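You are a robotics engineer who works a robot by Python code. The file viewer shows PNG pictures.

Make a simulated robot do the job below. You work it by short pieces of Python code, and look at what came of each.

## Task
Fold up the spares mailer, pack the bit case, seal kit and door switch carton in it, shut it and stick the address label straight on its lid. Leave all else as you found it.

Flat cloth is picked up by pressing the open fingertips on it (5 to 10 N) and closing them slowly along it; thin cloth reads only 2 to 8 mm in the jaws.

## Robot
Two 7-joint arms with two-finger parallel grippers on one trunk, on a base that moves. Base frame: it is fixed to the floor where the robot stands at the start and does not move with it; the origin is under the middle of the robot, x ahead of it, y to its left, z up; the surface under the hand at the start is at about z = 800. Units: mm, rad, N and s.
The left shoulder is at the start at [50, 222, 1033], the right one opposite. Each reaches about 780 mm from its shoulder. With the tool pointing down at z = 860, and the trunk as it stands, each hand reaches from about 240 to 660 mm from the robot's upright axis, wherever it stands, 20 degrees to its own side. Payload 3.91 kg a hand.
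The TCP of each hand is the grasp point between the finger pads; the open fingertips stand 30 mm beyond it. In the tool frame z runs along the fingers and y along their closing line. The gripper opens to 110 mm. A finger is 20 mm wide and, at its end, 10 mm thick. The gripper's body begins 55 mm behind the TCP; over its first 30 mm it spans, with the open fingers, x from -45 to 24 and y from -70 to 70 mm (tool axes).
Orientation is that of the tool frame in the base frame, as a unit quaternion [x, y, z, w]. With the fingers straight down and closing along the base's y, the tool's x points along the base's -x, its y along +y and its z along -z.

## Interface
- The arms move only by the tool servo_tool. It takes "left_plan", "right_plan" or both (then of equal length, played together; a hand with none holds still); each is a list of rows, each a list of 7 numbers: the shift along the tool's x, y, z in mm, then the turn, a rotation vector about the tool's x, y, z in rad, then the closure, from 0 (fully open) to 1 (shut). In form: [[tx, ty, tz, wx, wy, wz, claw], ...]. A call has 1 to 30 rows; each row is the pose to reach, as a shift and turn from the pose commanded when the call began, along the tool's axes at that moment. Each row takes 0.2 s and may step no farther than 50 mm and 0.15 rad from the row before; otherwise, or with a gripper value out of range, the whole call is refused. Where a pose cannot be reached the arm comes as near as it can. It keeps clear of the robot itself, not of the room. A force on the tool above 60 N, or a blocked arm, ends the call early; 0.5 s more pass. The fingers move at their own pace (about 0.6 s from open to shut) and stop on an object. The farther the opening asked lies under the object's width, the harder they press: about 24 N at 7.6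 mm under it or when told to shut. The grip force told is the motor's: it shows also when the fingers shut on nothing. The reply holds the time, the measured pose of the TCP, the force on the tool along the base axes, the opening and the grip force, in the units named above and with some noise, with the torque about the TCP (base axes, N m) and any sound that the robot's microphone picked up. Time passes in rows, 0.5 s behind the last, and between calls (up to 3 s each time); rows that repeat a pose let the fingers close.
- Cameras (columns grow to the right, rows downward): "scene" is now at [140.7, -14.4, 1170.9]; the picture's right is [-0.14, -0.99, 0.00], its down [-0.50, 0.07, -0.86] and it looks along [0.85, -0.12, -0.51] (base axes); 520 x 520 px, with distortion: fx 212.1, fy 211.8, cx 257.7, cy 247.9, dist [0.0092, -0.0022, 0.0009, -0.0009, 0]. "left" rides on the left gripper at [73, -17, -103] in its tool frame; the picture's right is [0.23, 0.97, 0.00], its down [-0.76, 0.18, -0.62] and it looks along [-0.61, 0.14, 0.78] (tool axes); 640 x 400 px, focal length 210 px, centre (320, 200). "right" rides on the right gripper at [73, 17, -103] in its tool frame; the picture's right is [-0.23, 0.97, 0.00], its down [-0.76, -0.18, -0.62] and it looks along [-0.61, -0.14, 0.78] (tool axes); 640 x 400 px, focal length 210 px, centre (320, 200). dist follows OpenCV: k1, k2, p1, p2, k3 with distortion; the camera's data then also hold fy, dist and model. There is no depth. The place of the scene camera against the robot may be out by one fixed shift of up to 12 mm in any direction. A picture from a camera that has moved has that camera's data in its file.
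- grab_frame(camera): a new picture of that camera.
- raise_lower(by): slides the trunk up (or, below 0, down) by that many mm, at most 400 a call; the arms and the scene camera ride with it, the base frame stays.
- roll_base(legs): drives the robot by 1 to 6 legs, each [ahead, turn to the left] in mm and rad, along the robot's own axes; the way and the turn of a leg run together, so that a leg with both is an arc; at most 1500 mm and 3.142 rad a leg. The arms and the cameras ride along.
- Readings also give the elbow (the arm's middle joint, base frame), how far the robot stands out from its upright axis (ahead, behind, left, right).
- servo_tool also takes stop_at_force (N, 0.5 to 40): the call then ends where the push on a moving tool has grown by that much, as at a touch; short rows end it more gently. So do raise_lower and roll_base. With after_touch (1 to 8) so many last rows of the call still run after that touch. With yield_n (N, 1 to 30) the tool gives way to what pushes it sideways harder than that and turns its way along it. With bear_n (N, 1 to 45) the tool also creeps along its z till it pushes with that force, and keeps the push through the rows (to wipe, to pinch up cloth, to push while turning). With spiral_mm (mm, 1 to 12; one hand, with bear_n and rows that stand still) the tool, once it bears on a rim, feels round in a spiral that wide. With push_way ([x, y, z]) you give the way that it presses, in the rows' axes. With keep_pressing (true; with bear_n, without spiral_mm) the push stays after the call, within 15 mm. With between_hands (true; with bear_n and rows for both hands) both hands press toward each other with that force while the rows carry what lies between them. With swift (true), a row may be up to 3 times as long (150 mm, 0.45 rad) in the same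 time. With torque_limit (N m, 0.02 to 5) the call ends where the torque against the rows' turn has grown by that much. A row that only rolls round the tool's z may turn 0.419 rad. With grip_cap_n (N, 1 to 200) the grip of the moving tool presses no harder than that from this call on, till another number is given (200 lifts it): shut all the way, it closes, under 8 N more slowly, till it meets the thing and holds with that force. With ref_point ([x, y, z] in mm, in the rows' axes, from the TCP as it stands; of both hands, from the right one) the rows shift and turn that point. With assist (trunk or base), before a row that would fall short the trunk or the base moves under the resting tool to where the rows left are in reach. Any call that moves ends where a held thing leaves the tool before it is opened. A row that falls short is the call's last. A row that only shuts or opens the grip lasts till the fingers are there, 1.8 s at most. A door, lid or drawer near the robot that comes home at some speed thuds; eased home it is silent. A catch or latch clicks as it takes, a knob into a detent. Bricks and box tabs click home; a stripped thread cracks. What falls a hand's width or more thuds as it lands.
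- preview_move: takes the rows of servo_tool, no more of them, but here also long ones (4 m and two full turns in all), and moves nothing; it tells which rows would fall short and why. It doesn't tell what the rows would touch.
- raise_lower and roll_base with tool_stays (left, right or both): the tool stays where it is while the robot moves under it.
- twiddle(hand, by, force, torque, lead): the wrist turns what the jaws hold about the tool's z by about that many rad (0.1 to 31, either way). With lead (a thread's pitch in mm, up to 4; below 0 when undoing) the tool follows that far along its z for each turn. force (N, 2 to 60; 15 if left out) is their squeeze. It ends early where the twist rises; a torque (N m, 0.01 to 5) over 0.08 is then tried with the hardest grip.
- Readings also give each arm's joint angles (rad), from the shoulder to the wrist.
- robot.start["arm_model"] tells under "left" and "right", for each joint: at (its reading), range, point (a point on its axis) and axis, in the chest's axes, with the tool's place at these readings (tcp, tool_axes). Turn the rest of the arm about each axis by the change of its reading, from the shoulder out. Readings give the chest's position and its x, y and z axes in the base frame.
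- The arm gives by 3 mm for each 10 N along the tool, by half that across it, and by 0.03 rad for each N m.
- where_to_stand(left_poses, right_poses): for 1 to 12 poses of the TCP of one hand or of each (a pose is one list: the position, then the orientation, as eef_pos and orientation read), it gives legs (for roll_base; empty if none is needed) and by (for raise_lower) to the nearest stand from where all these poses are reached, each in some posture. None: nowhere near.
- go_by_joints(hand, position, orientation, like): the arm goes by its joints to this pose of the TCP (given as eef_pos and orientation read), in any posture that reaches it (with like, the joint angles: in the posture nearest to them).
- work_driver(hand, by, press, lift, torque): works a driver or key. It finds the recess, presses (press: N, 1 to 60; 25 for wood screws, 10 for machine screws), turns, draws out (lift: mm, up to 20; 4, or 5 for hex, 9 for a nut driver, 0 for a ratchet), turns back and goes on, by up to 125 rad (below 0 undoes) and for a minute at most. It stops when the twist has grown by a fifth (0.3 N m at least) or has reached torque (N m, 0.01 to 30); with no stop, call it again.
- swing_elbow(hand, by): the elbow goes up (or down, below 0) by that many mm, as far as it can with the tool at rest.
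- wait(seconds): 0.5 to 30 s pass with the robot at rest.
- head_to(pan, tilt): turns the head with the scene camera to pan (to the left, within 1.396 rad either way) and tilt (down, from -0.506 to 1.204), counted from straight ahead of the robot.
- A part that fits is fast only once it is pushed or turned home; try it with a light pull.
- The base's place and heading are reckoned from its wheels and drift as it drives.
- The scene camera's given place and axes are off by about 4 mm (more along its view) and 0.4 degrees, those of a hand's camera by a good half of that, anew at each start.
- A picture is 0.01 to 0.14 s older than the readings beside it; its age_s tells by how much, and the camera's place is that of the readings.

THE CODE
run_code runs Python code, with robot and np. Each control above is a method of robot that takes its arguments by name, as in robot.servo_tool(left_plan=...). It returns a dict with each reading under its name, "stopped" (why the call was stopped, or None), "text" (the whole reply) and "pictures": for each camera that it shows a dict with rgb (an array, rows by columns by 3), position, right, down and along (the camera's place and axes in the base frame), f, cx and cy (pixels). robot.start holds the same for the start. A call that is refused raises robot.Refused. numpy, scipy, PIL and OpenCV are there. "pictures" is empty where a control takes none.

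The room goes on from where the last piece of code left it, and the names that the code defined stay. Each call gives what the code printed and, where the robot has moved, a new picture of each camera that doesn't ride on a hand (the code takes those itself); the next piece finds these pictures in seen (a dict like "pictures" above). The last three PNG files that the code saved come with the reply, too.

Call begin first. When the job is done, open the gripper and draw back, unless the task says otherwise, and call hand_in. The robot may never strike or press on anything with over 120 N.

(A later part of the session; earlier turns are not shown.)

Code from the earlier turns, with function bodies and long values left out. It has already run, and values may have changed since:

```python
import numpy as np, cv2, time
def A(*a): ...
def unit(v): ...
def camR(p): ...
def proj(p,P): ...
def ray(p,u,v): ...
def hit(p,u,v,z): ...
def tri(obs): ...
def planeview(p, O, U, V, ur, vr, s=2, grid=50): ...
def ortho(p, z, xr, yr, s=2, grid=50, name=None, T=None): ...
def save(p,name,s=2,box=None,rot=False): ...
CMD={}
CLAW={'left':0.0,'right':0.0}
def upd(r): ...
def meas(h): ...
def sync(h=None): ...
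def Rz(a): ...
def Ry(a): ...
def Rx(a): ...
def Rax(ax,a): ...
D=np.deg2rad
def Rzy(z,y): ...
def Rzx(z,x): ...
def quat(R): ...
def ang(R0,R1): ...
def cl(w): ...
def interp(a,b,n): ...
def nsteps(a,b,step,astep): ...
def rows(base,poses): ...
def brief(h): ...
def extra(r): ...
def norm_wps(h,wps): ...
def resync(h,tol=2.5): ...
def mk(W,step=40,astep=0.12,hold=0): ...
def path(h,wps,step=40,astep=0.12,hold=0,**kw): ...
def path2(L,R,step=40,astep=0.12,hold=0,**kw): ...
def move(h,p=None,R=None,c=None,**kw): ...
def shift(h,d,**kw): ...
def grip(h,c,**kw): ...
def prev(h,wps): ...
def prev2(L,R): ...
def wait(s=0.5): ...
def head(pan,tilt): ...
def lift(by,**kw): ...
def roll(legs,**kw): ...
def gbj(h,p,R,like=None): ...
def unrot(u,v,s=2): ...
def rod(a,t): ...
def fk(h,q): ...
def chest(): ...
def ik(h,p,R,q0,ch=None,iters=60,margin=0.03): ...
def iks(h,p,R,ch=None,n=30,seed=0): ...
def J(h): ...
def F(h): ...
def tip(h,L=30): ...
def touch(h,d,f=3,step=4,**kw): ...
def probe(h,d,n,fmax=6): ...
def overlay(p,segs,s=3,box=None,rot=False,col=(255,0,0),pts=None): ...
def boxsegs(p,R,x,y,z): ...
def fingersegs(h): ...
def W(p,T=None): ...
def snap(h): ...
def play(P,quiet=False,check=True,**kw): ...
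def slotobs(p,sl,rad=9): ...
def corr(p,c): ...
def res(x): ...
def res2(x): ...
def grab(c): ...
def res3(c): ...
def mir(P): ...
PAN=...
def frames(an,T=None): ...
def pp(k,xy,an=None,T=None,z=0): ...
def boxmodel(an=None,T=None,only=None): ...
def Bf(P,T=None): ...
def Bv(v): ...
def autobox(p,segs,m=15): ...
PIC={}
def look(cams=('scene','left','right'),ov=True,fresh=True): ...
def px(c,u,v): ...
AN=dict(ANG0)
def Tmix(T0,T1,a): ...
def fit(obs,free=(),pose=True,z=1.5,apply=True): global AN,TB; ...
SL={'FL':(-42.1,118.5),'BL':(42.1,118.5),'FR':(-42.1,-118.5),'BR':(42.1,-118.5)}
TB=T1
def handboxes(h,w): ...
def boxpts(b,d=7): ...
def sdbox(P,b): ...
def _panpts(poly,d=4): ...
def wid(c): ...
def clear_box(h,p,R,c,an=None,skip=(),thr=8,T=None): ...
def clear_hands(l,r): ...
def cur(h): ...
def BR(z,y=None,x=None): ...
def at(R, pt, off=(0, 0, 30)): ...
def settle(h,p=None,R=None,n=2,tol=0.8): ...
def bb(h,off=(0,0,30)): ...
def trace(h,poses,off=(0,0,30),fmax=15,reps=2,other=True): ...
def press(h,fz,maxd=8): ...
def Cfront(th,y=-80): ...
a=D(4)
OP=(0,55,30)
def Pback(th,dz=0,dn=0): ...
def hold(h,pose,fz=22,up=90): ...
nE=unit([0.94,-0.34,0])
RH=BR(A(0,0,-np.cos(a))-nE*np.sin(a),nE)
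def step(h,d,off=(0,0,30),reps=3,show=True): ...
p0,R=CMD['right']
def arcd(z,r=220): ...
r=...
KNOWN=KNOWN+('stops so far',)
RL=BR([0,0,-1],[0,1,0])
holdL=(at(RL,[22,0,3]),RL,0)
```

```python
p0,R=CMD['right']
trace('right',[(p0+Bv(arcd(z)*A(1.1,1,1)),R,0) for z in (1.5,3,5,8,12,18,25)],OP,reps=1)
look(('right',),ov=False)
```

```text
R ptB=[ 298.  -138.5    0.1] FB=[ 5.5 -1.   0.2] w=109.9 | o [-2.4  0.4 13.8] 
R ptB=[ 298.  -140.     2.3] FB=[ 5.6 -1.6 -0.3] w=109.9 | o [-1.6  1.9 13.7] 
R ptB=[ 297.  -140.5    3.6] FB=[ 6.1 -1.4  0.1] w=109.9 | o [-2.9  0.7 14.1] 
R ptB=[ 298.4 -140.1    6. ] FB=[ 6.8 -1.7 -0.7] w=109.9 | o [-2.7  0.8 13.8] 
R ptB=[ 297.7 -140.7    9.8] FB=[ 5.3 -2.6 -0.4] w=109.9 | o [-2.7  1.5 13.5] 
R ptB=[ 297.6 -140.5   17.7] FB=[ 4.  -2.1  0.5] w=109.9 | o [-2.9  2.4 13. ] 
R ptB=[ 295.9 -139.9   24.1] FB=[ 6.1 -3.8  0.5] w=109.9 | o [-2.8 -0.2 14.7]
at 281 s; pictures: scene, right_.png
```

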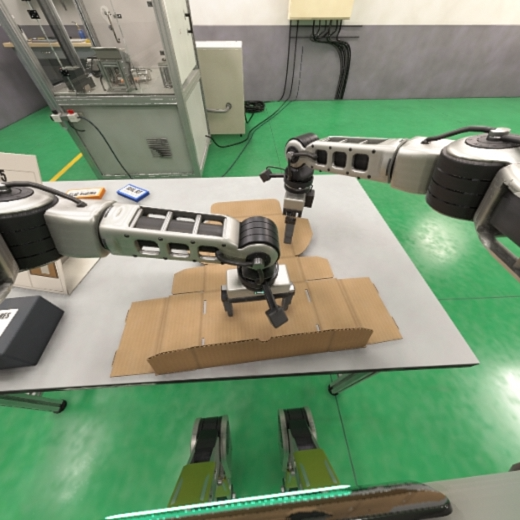

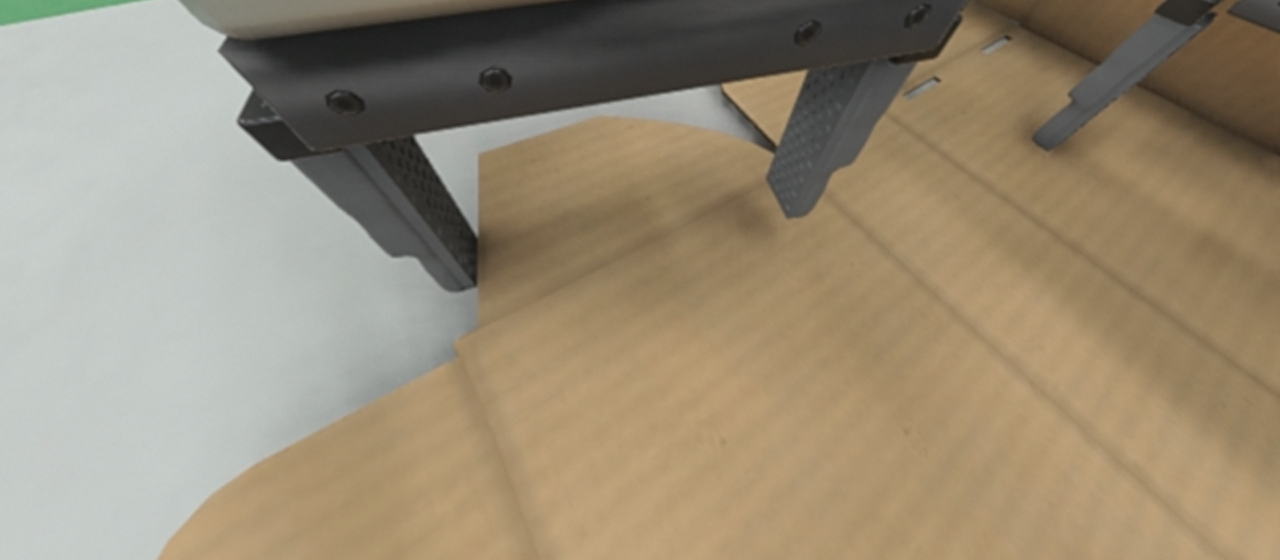

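```python
def arc_follow(h,R,off,hp,ax,u0,th0,th1,dth=3,fr=4,c=None,k=0.25):
    # hp hinge point (B), u0 = direction of panel at angle 0, rotation toward +z; keeps radial push fr
    c=CLAW[h] if c is None else c
    P=Bf(CMD[h][0]+CMD[h][1]@A(off)); d=P-A(hp); lat=d@A(ax); r=np.hypot(d@A(u0),d[2]); th=np.arctan2(d[2],d@A(u0))
    while th<D(th1)-1e-6:
        f=F(h)@TB[1]; ur=A(u0)*np.cos(th)+A(0,0,np.sin(th)); r-=np.clip((fr-f@ur)*k,-1.2,1.2)
        th=min(th+D(dth),D(th1)); ur=A(u0)*np.cos(th)+A(0,0,np.sin(th))
        rr=play({h:[(at(R,A(hp)+A(ax)*lat+ur*r,off),R,c)]},quiet=True,check=False)
        print(round(np.rad2deg(th)),round(r,1),bb(h,off),rr['stopped'] or '')
        if rr['stopped']: break
arc_follow('right',CMD['right'][1],OP,[80,0,1.5],[0,1,0],[1,0,0],0,35,dth=3)
AN['back']=35; look(('scene','right'))
```

```text
9 216.5 R ptB=[ 294.5 -140.7   34.8] FB=[ 4.1 -2.2 -0.5] w=109.9 
12 216.5 R ptB=[ 292.2 -139.5   46.5] FB=[ 4.8 -1.7 -0.2] w=109.9 
15 216.7 R ptB=[ 289.  -137.7   59.1] FB=[ 0.1 -0.9  0.2] w=109.5 
18 215.7 R ptB=[ 284.2 -139.2   67.9] FB=[0.  0.8 0.5] w=109.5 
21 214.8 R ptB=[ 280.  -139.1   77.3] FB=[ 0.6 -0.5  0. ] w=109.5 
24 213.9 R ptB=[ 274.2 -136.7   90.1] FB=[-0.8  0.   0. ] w=109.5 
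27 212.7 R ptB=[ 268.4 -139.8   97.2] FB=[-0.7  0.4  0. ] w=109.5 
30 211.6 R ptB=[ 262.8 -139.4  109. ] FB=[-1.1 -0.6  0. ] w=109.5 
33 210.4 R ptB=[ 255.2 -138.3  117.7] FB=[ 0.8 -0.2 -0.6] w=109.5 
35 209.5 R ptB=[ 250.7 -138.8  123.6] FB=[-0.1 -0.2  0.1] w=109.5
at 288 s; pictures: scene, scene_.png, right_.png
```

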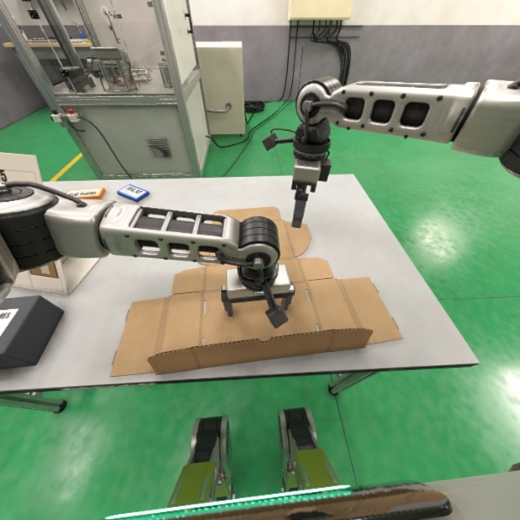

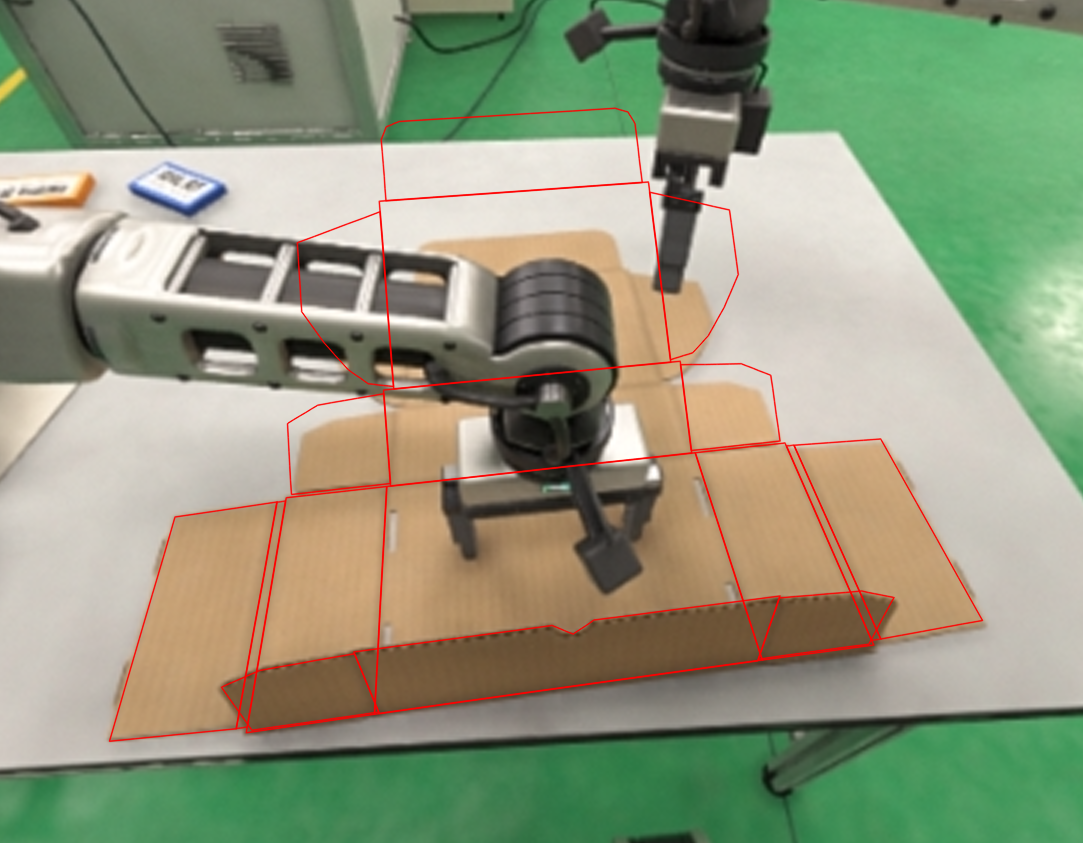

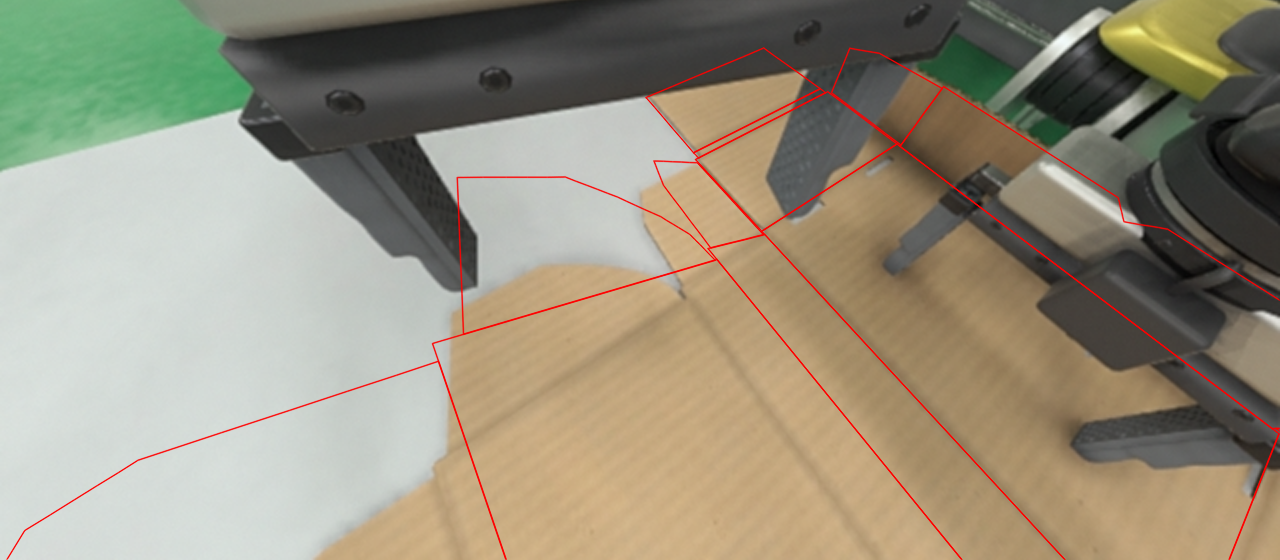

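```python
AN['back']=0
sync('right')
shift('left',[0,0,12],quiet=True); sync('left')
holdL=(at(RL,[-25,0,3]),RL,0); print(clear_box('left',*holdL))
hold('left',holdL,15,up=12)
path('right',[(at(RH,Pback(0,60,5),OP),RH,0),(at(RH,Pback(0,6,3),OP),RH,0)],quiet=True); settle('right')
step('right',[0,0,-4],OP,show=False)
for i in range(10):
    f=step('right',[0,0,-0.8],OP,show=False)
    if f[2]>2.2 and Bf(meas('right')[0]+meas('right')[1]@A(OP))[2]<0.8: break
print(bb('right',OP))
for i in range(14):
    f=step('right',-nE*0.8,OP)
    if f@nE>5.5: break
```

```text
{'base:tip+': -0.0, 'base:tip-': -0.0, 'table:tip+': 3.0, 'table:tip-': 3.0}
L ptB=[-24.3  -1.    2.3] FB=[-0.4  3.2 14.9] w=109.9
R ptB=[ 304.4 -140.3    0.4] FB=[-2.8 -2.5 10. ] w=108.8
R ptB=[ 303.9 -140.2    0.3] FB=[ 1.4 -2.   8.1] w=109.6 | o [-1.3  1.2 14.5] 
R ptB=[ 304.  -140.     0.4] FB=[ 1.  -2.1  6.8] w=109.6 | o [ 0.6  2.4 14.5] 
R ptB=[ 303.6 -139.5    0.5] FB=[ 1.2 -1.7  8.1] w=109.8 | o [-0.1  2.7 13.6] 
R ptB=[ 303.6 -139.5    0.4] FB=[ 4.6 -1.1  7.3] w=109.8 | o [-0.3  2.8 15.1] 
R ptB=[ 303.6 -139.6    0.4] FB=[ 3.3 -2.   7.4] w=109.8 | o [-0.4  2.1 15. ] 
R ptB=[ 303.4 -139.5    0.3] FB=[ 6.7 -1.6  6.6] w=109.8 | o [-0.3  2.7 15.6]
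at 307 s; pictures: scene
```

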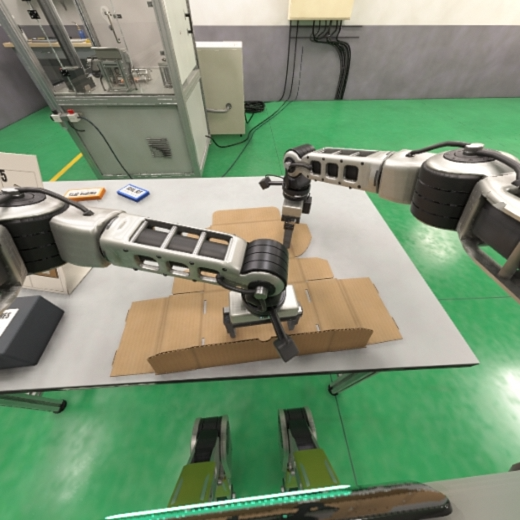

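```python
for i in range(4):
    f=step('right',[0,0,0.6],OP)
    if f[2]<3: break
for i in range(10):
    if f@nE>4.5+0.5*max(f[2],0): break
    f=step('right',-nE*0.7,OP)
look(('right',),ov=False)
```

```text
R ptB=[ 301.1 -139.7   -0.2] FB=[ 4.7 -0.1  5.4] w=109.8 | o [-0.4  1.6 14.5] 
R ptB=[ 301.  -139.8   -0.2] FB=[ 2.6 -1.2  5.2] w=109.8 | o [-0.7  2.7 14. ] 
R ptB=[ 300.8 -139.6   -0.3] FB=[ 4.  -1.7  5.4] w=109.8 | o [-0.5  2.2 14.6] 
R ptB=[ 300.8 -139.6   -0.3] FB=[ 4.3 -2.7  4.7] w=109.8 | o [-0.9  2.4 14.7] 
R ptB=[ 300.6 -140.3    0.6] FB=[ 3.  -1.5  4.1] w=109.8 | o [-0.5  2.4 13.9] 
R ptB=[ 300.1 -138.7   -0.8] FB=[ 2.5 -1.4  4.1] w=109.8 | o [ 0.2  2.1 15.1] 
R ptB=[ 298.4 -138.5   -0.5] FB=[ 3.6 -1.1  4.8] w=109.8 | o [-0.1  1.9 14.8] 
R ptB=[ 298.4 -138.4   -0.6] FB=[ 4.5 -2.3  3.3] w=109.8 | o [-0.5  2.7 15.4] 
R ptB=[ 298.4 -138.3   -0.4] FB=[ 6.9 -3.4  3.1] w=109.8 | o [-0.3  1.8 16. ]
at 314 s; pictures: scene, right_.png
```

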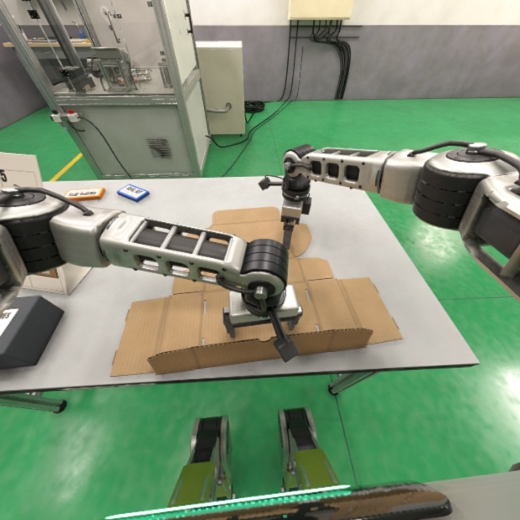

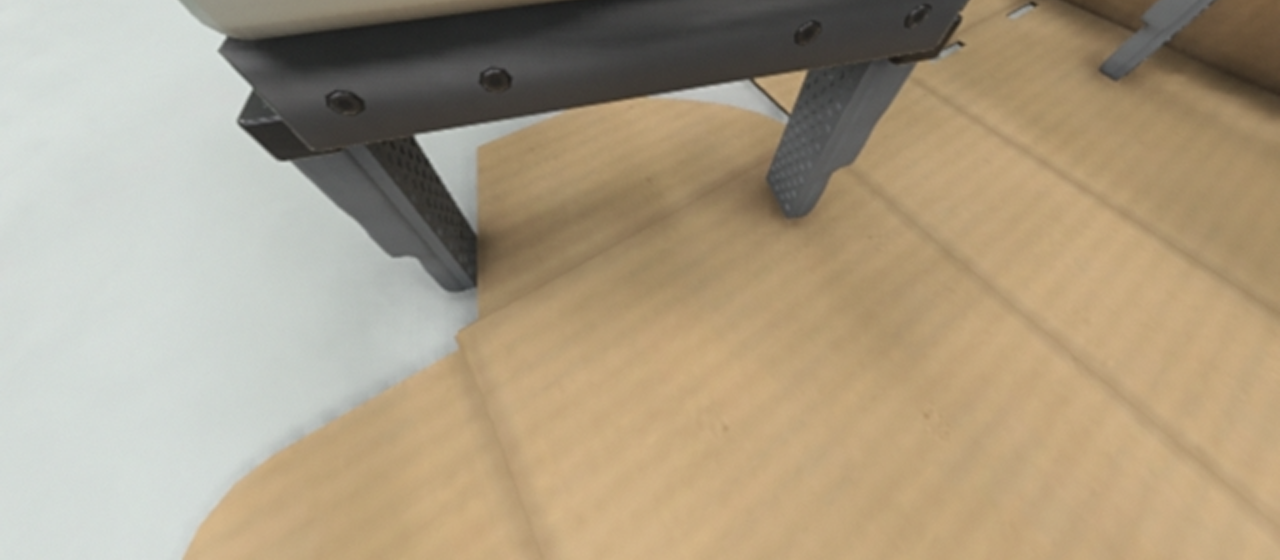

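```python
p0,R=CMD['right']; p0=p0+A(0,0,1.0)
def E2(th,ps): return A(78*np.cos(D(th))+140*np.cos(D(th+ps))-218,0,78*np.sin(D(th))+140*np.sin(D(th+ps)))
seq=[(0,0),(0,1),(0,2.5),(0,5),(0.5,9),(1.5,13),(3,17),(5,21),(8,24),(12,27),(17,29),(23,30)]
trace('right',[(p0+Bv(E2(*s)),R,0) for s in seq],OP,reps=0,fmax=14)
AN['back']=23; AN['lid']=30; look(('scene','right'))
```

```text
R ptB=[ 298.  -138.8    0.5] FB=[ 8.3 -2.4  0.8] w=109.8 | o [-1.7  3.  15.6] 
R ptB=[ 297.3 -140.1    0.1] FB=[ 7.8 -2.5 -0.1] w=109.8 | o [-2.9  3.  15.2] 
R ptB=[ 296.7 -140.1    5.2] FB=[ 6.3 -2.9 -0.7] w=109.8 | o [-3.   2.9 15.9] 
R ptB=[ 297.5 -139.1   10.1] FB=[ 5.3 -2.7 -1. ] w=109.8 | o [-1.9  2.5 15.4] 
R ptB=[ 295.8 -140.2   22.8] FB=[ 5.7 -1.8  0.3] w=109.8 | o [-4.   1.4 15.1] 
R ptB=[ 292.6 -139.3   33.8] FB=[ 8.2 -2.9 -0.3] w=109.8 | o [-3.3  2.7 16.1] 
R ptB=[ 288.3 -140.6   49.3] FB=[ 6.6 -2.9  0.1] w=109.8 | o [-3.1  2.5 15.5] 
R ptB=[ 283.  -140.5   67.2] FB=[ 8.8 -3.8  0.3] w=109.8 | o [-3.3  1.7 15.5] 
R ptB=[ 275.6 -140.    85.7] FB=[ 8.3 -4.5  2. ] w=109.8 | o [-4.1  1.8 16.2] 
R ptB=[ 260.8 -137.1  100.6] FB=[ 0.4 -0.7 -0.9] w=109.6 | o [-3.1  1.6 15.1] 
R ptB=[ 246.3 -136.2  120.9] FB=[ 0.7  0.9 -1.1] w=109.6 | o [-3.   1.7 15.1] 
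R ptB=[ 231.9 -135.2  139.2] FB=[-0.2 -0.6 -0.1] w=109.6 | o [-3.8  2.5 14.3]
at 322 s; pictures: scene, scene_.png, right_.png
```

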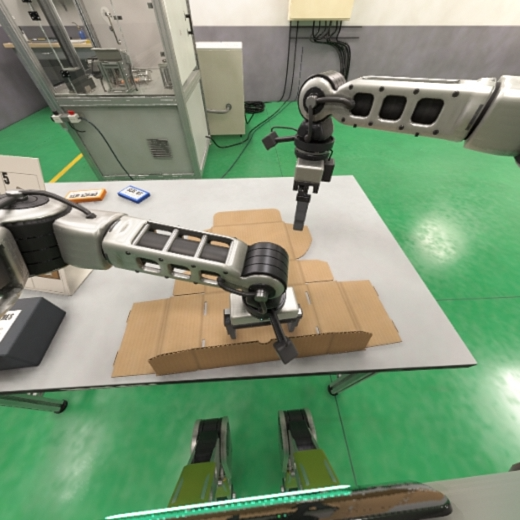

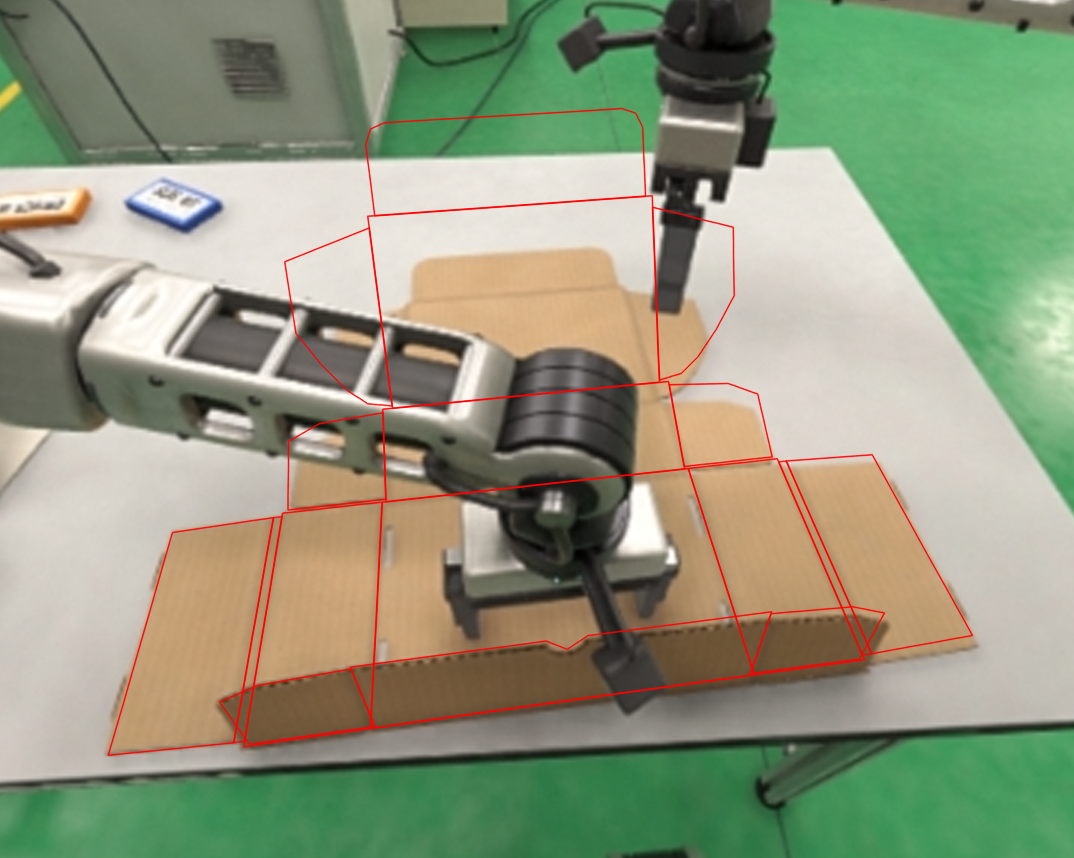

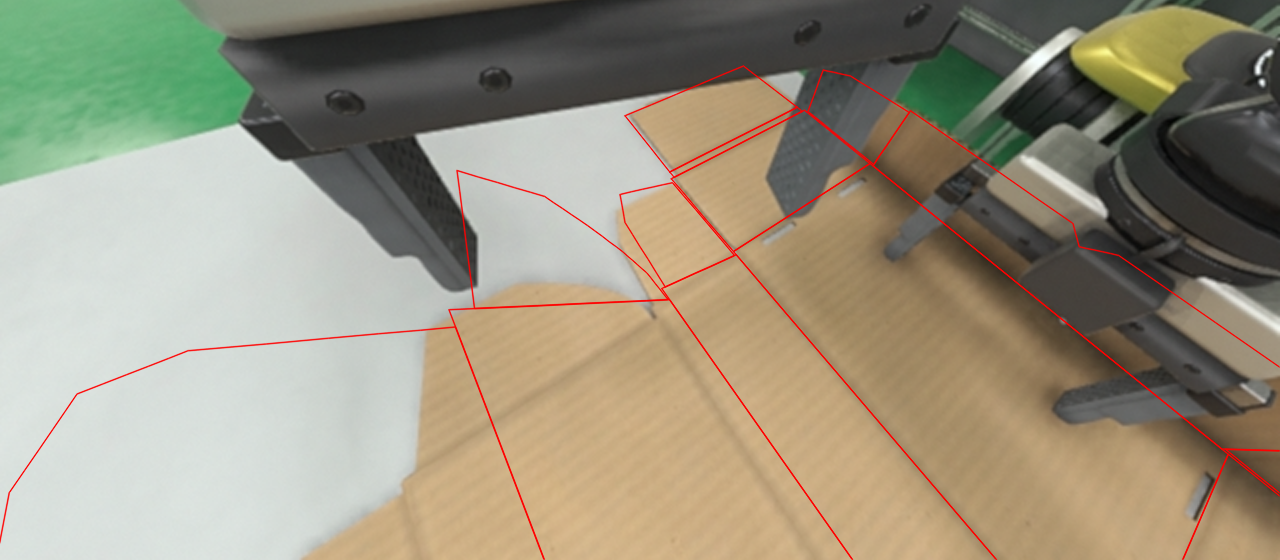

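```python
AN['back']=0; AN['lid']=0
fit([('scene',388,544,'base',SL['BL']),('scene',697,513,'base',SL['BR']),('scene',107,756,'innerL',(-74,281.5)),('scene',172,534,'innerL',(74,281.5)),('scene',978,646,'innerR',(-74,-281.5)),('scene',873,462,'innerR',(74,-281.5)),('right',779,233,'base',SL['BR']),('right',852,187,'base',SL['FR']),('right',1203,495,'base',SL['BL'])])
fit([('right',427,327,'dustR',(285,-179.5)),('right',404,484,'lid',(316,-113)),('right',654,317,'lid',(159,-113.5)),('scene',415,300,'lid',(316,108)),('scene',617,285,'lid',(316,-108))],['back','lid'],pose=False,apply=False)
def edge_grab(h,R,off,P,n,fn=5.5,back=4,approach=True):
    # fingertip on the table just outside edge point P (B), outward normal n; then creep in until the push is fn
    P=A(P); n=A(n)
    if approach:
        path(h,[(at(R,P+n*back+A(0,0,40),off),R),(at(R,P+n*back+A(0,0,6),off),R)],quiet=True); settle(h)
    zt=lambda: Bf(meas(h)[0]+meas(h)[1]@A(off))[2]
    while zt()>3.2: step(h,[0,0,-1.5],off,reps=2,show=False)
    for i in range(12):
        f=step(h,[0,0,-0.6],off,show=False)
        if f[2]>2.0: break
    print('down',bb(h,off))
    for i in range(25):
        dz=0.3 if f[2]>4 else (-0.3 if f[2]<1.2 else 0)
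        f=step(h,-n*0.8+A(0,0,dz),off,show=False)
        if f@n>fn+0.3*max(f[2],0): break
    print('edge',i,bb(h,off))
    return f
RH=BR(A(0,0,-np.cos(a))-nE*np.sin(a),nE); sync('right')
edge_grab('right',RH,OP,[300,-137,0],nE)
look(('right',),ov=False)
```

```text
pose [ 489.8 -644.5] 2.66 {} res [ 9.8  4.7 11.2  9.   2.6  3.8  7.   7.3 54.4]
pose [ 489.8 -644.5] 2.66 {'back': np.float64(-2.6), 'lid': np.float64(6.5)} res [4.1 1.6 5.4 8.5 3.4]
down R ptB=[ 305.3 -138.9    0.3] FB=[ 0.2 -2.1  2.7] w=109.6
edge 2 R ptB=[ 305.  -139.3    0.3] FB=[ 7.  -3.5  2. ] w=110.2
at 333 s; pictures: scene, right_.png
```

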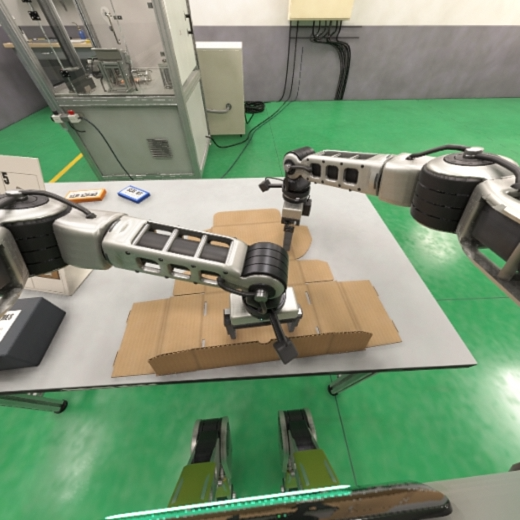

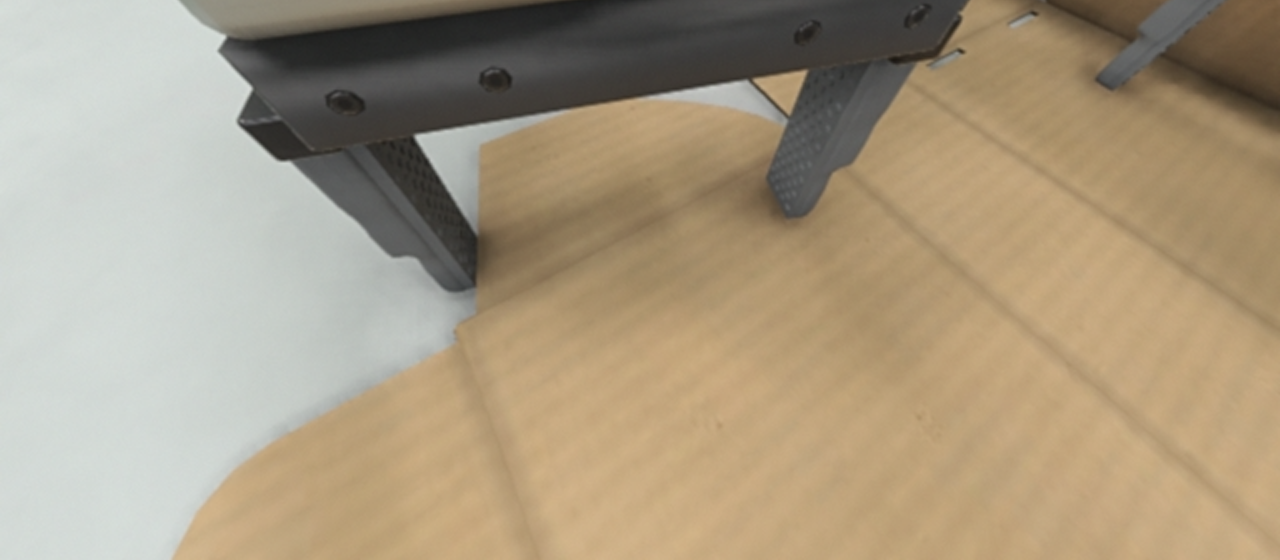

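```python
look(('scene','right'),ov=False)
PIC['sbox']=((0,0,520,520),1)
fit([('scene',112.5,376.5,'innerL',(-74,281.5)),('scene',401.5,341.5,'innerR',(-74,-281.5)),('right',946,58,'base',SL['BR']),('right',1022,19,'base',SL['FR']),('right',481,144,'dustR',(284.5,-179.5,1.5)),('right',455,333,'lid',(315.5,-113,1.5))])
print(bb('right',OP))
p0,R=CMD['right']; p0=p0+A(0,0,0.5)
def E1(th,r0=218.5,dr=0.09): r=r0-dr*th; return A(r*np.cos(D(th))-r0,0,r*np.sin(D(th)))
seq=[1,3,6.5,11,17,24,31,38,45,52,59,66,73,80]
play({'right':[(p0+Bv(E1(s)),R,0) for s in seq]},check=False)
print(bb('right',OP),bb('left'))
AN['back']=80; look(('scene','right'))
```

```text
pose [ 496.3 -641.8] 1.4 {} res [2.3 0.8 2.6 3.1 1.6 1.6]
R ptB=[ 301.3 -135.2    0.2] FB=[ 7.4 -2.3  1.9] w=110.2
R p=[ 569.4 -756.  1039.1] err=[ 4.2  0.8 -0.7] aerr=0.002 F=[-0.1, -0.3, -0.1] T=[-0.04, 0.03, -0.02] w=109.6 g=0.0
R ptB=[ 120.3 -132.9  205. ] FB=[-0.1 -0.3 -0.1] w=109.6 L ptB=[-23.   -1.9   2.6] FB=[-2.3  1.2 14.4] w=109.8
at 338 s; pictures: scene, scene_.png, right_.png
```

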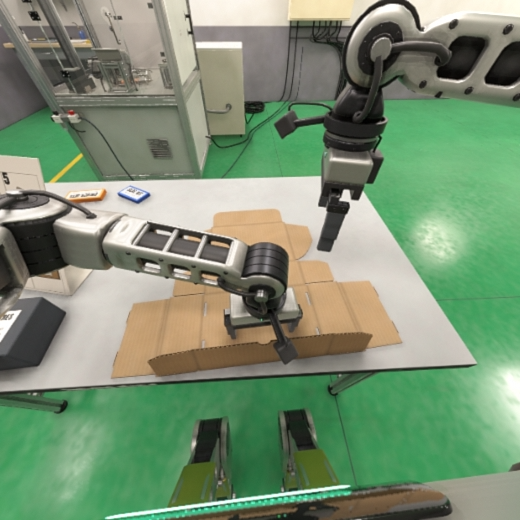

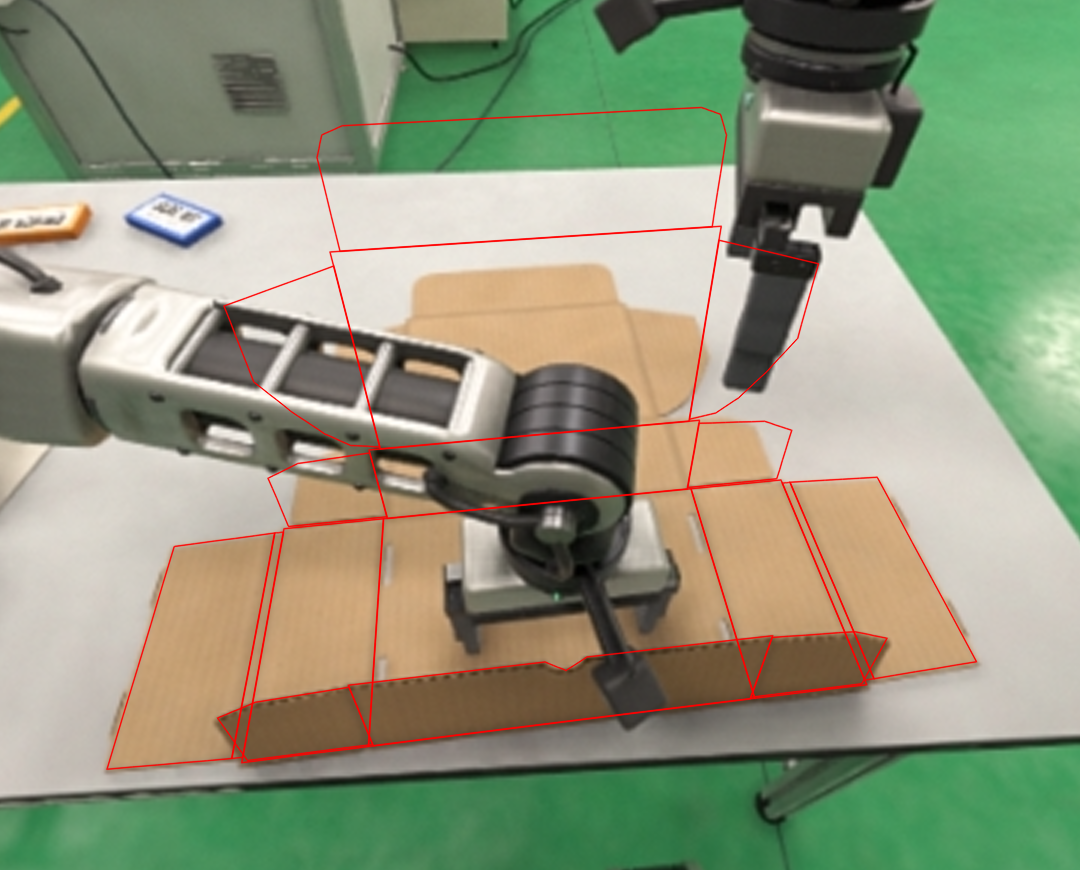

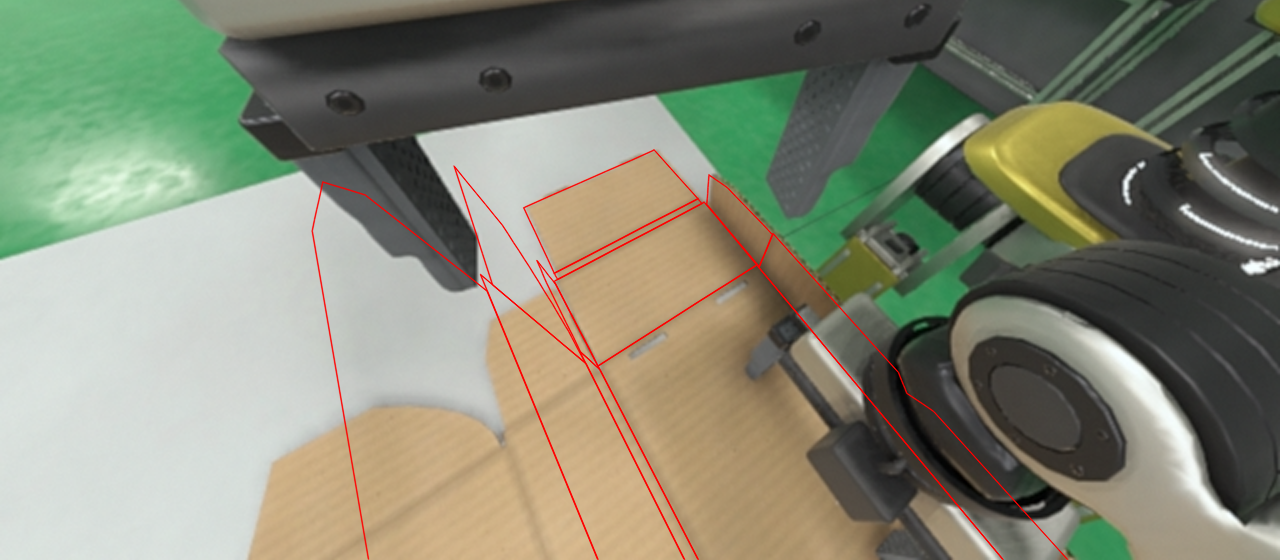

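```python
AN['back']=0
# refined panel sizes
dust=[(159,113.5),(165,129),(176,143),(192,158),(210,170),(228,180),(284,180),(308,113.5)]
PAN['back']=('base',(80,0),(0,-1,0),[(80,-121.5),(157.5,-121.5),(157.5,121.5),(80,121.5)])
PAN['lid']=('back',(157.5,0),(0,-1,0),[(157.5,-113.5),(314.5,-113.5),(314.5,113.5),(157.5,113.5)])
PAN['tuck']=('lid',(314.5,0),(0,-1,0),[(314.5,-108),(365,-108),(377,-104),(382,-92),(382,92),(377,104),(365,108),(314.5,108)])
PAN['dustL']=('lid',(0,113.5),(1,0,0),dust); PAN['dustR']=('lid',(0,-113.5),(-1,0,0),mir(dust))
earB=[(82,121.5),(82,197),(138,197),(150,173),(154,121.5)]
PAN['earBL']=('back',(0,121.5),(1,0,0),earB); PAN['earBR']=('back',(0,-121.5),(-1,0,0),mir(earB))
PPTS={k:_panpts(v[3]) for k,v in PAN.items()}
def mind(h,p,R,c,an,keys,T=None,parts=None):
    Fr=frames(an,T); hb=handboxes(h,round(wid(c))); best=1e9
    for k in keys:
        P=((PPTS[k]@Fr[k][1].T+Fr[k][0])-p)@R
        for n,b in hb.items():
            if parts and n[:3] not in parts: continue
            best=min(best,sdbox(P,b).min()-1.5)
    return best
def contact(h,R,c,an,k,xy,keys=None,off=(0,0,30),side=-1,gap=0,d0=90):
    # tool point over panel point xy, moved in along the panel normal from the outer (-1) / inner (+1) side until the fingers touch
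    t,Rk=frames(an)[k]; P=t+Rk@A(xy[0],xy[1],0); n=Rk[:,2]*side; d=d0
    for i in range(60):
        m=mind(h,P+n*d-R@A(off),R,c,an,keys or [k],parts=('tip','fin'))-gap
        if m<0.15 or d<-20: break
        d-=m
    return P+n*d-R@A(off)
Rw=BR([0.35,0.62,-0.7],[0,1,0]); print(Rw.T)
for th in (8,15,30,50,70,90,110,128):
    an=dict(AN,back=th); yy=-170 if th<10 else (-162 if th<20 else -150)
    p=contact('right',Rw,1,an,'dustR',(250,yy)); print(th,np.round(Bf(p+Rw[:,2]*30)),clear_box('right',p,Rw,1,an),clear_hands(holdL,(p,Rw,1)), ik('right',p,Rw,J('right'))[:2])
shift('left',[0,0,20],quiet=True); sync()
w=D(AN['front']); uF=A(-np.cos(w),0,np.sin(w))
RG=BR(-uF,x=[0,-1,0]); pG=at(RG,A(-80,-10,1.5)+uF*35); print(clear_box('left',pG,RG,cl(30)),clear_hands((pG,RG,0.7),cur('right')))
print(prev('left',[(CMD['left'][0]+A(0,0,90),),(pG+Bv(uF*70),RG),(pG,RG)]))
```

```text
[[-0.894 -0.022 -0.447]
 [-0.297  0.777  0.555]
 [ 0.335  0.629 -0.701]]
8 [ 254. -170.  -16.] {'dustR:fin+': 0.1, 'table:tip+': -20.8, 'table:tip-': -26.3, 'table:fin+': -3.3, 'table:fin-': -12.1, 'table:body': -7.4} (169.0, 'body/cam') (array([ 0.648,  0.765, -0.787,  1.353, -1.737,  0.893, -2.972]), np.float64(0.2616909784372515))
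15 [ 258. -162.   -5.] {'dustR:fin+': 0.1, 'table:tip+': -9.1, 'table:tip-': -14.7, 'table:fin-': -0.5, 'table:body': 4.2} (161.5, 'body/cam') (array([ 0.668,  0.742, -0.773,  1.351, -1.741,  0.924, -2.972]), np.float64(0.23934045442472693))
30 [ 261. -150.   29.] {'dustR:fin+': 0.1} (149.8, 'body/cam') (array([ 0.716,  0.714, -0.742,  1.367, -1.728,  1.001, -2.972]), np.float64(0.17778364110058215))
50 [ 239. -150.   90.] {'dustR:fin+': 0.1, 'dustR:body': 7.7} (138.3, 'body/cam') (array([ 0.869,  0.818, -0.874,  1.486, -1.546,  1.025, -2.972]), np.float64(0.0004995386732354303))
70 [ 188. -150.  143.] {'dustR:fin+': 0.0} (136.7, 'body/cam') (array([ 1.447,  1.101, -1.605,  1.78 , -1.229,  0.736, -2.862]), np.float64(4.928685557653694e-06))
90 [ 112. -150.  171.] {'dustR:fin+': 0.0, 'dustR:fin-': 3.7} (103.0, 'wrist/body') (array([ 1.523,  1.32 , -1.625,  2.109, -1.322,  0.743, -2.689]), np.float64(0.000127591096017052))
110 [  37. -150.  167.] {'dustR:tip+': 2.2, 'dustR:tip-': 2.7, 'dustR:fin+': 0.0, 'dustR:fin-': 0.7} (76.5, 'body/tip+') (array([ 1.535,  1.538, -1.683,  2.38 , -1.417,  0.708, -2.618]), np.float64(5.8065420234753124e-05))
128 [ -15. -150.  143.] {'dustR:tip+': 1.5, 'dustR:tip-': 0.0, 'dustR:fin+': 5.0, 'dustR:fin-': 3.2} (70.0, 'body/tip+') (array([ 1.519,  1.677, -1.815,  2.483, -1.459,  0.639, -2.712]), np.float64(0.03723822400549505))
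{} (19.6, 'wrist/body')
every row is in reach
at 338 s; pictures: scene
```

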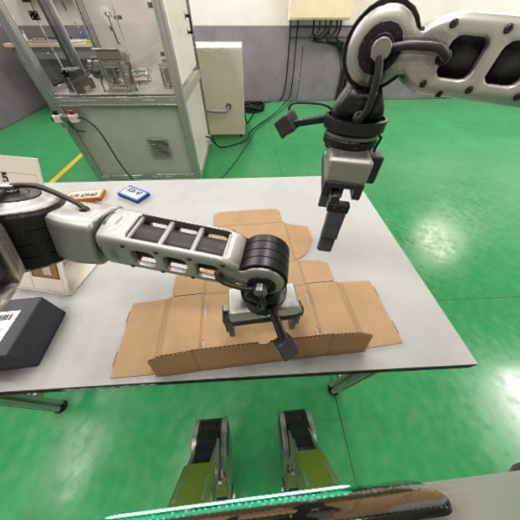

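```python
Rw=BR([0.35,0.62,-0.7],x=[0.35,0.62,0.7])
for th in (6,8,10,15,30,50,70,90,110,128):
    an=dict(AN,back=th); yy=-170 if th<12 else (-162 if th<20 else -152)
    p=contact('right',Rw,1,an,'dustR',(250,yy)); q=ik('right',p,Rw,J('right')); print(th,np.round(Bf(p+Rw[:,2]*30)),clear_box('right',p,Rw,1,an),clear_hands(holdL,(p,Rw,1)), q[0],round(q[1],3))
def Troll(ang_,y0=283):
    Rr_=Rx(-D(ang_)); o=A(0,y0,0); return (W(o-Rr_@o),TB[1]@Rr_)
T=Troll(9); print(Bf(pp('dustR',(250,-180),T=T)),Bf(pp('dustL',(284,180),T=T)))
```

```text
6 [ 253. -170.  -19.] {'dustR:fin+': 6.9, 'dustR:fin-': 0.1, 'table:tip+': -26.3, 'table:tip-': -26.3, 'table:fin+': -8.8, 'table:fin-': -8.8} (178.8, 'body/body') [ 1.047  0.779 -1.449  1.158 -1.035  0.69  -1.173] 0.0
8 [ 254. -170.  -14.] {'dustR:fin+': 7.3, 'dustR:fin-': 0.1, 'table:tip+': -21.1, 'table:tip-': -21.1, 'table:fin+': -3.6, 'table:fin-': -3.6} (178.7, 'body/body') [ 1.057  0.785 -1.45   1.169 -1.041  0.694 -1.159] 0.0
10 [ 254. -170.   -9.] {'dustR:fin+': 7.7, 'dustR:fin-': 0.1, 'table:tip+': -15.8, 'table:tip-': -15.8, 'table:fin+': 1.7, 'table:fin-': 1.7} (178.6, 'body/body') [ 1.067  0.791 -1.451  1.181 -1.047  0.698 -1.144] 0.0
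15 [ 258. -162.   -4.] {'dustR:fin-': 0.1, 'table:tip+': -11.4, 'table:tip-': -11.4, 'table:fin+': 6.1, 'table:fin-': 6.1} (176.3, 'body/body') [ 1.078  0.778 -1.451  1.187 -1.071  0.697 -1.11 ] 0.0
30 [ 261. -152.   29.] {'dustR:fin-': 0.1} (173.3, 'body/body') [ 1.143  0.801 -1.46   1.264 -1.129  0.715 -0.991] 0.0
50 [ 238. -152.   91.] {'dustR:fin-': 0.1} (155.9, 'body/body') [ 1.259  0.931 -1.48   1.495 -1.203  0.75  -0.792] 0.0
70 [ 186. -152.  144.] {'dustR:fin-': 0.0} (134.6, 'wrist/body') [ 1.365  1.112 -1.499  1.795 -1.275  0.771 -0.591] 0.0
90 [ 116. -152.  171.] {'dustR:fin-': 0.1} (110.3, 'wrist/body') [ 1.434  1.314 -1.524  2.097 -1.334  0.767 -0.442] 0.0
110 [  45. -152.  170.] {'dustR:tip-': 6.7, 'dustR:fin-': 0.0} (80.7, 'body/tip-') [ 1.448  1.522 -1.58   2.357 -1.403  0.721 -0.376] 0.0
128 [ -13. -152.  145.] {'dustR:tip+': 6.4, 'dustR:tip-': 0.0, 'dustR:fin-': 0.1} (70.0, 'body/tip-') [ 1.443  1.677 -1.734  2.483 -1.449  0.635 -0.467] 0.035
[ 250.    -174.065   73.911] [284.    181.503  17.594]
at 338 s; pictures: none, as the robot has not moved
```

```python
el=D(33); hd=unit([0.45,0.89,0]); Rw=BR(hd*np.cos(el)+A(0,0,-np.sin(el)),x=[0,0,1])
tipin=A(256,-162,12); tipout=tipin-hd*45
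print(clear_box('right',at(Rw,tipout),Rw,1), clear_box('right',at(Rw,tipin),Rw,1,T=Troll(7)))
path('right',[(at(Rw,tipout+A(0,0,90)),Rw,1),(at(Rw,tipout+A(0,0,6)),Rw,1)]); settle('right')
path('left',[(CMD['left'][0]+A(0,0,90),None,cl(36)),(pG+Bv(uF*60),RG)]); settle('left')
look()
```

```text
{'table:tip+': 3.6, 'table:tip-': 3.6} {'table:tip+': 3.6, 'table:tip-': 3.6}
R p=[ 723.1 -863.   835.2] err=[-3.  -2.2  0.5] aerr=0.003 F=[0.0, -0.7, 0.1] T=[-0.03, 0.01, 0.02] w=0.3 g=16.5
L p=[ 439.9 -654.2  922.8] err=[-0.8 -1.1 -1.7] aerr=0.004 F=[0.2, 0.4, 0.0] T=[0.02, 0.02, 0.0] w=36.4 g=0.0
at 349 s; pictures: scene, scene_.png, left_.png, right_.png
```

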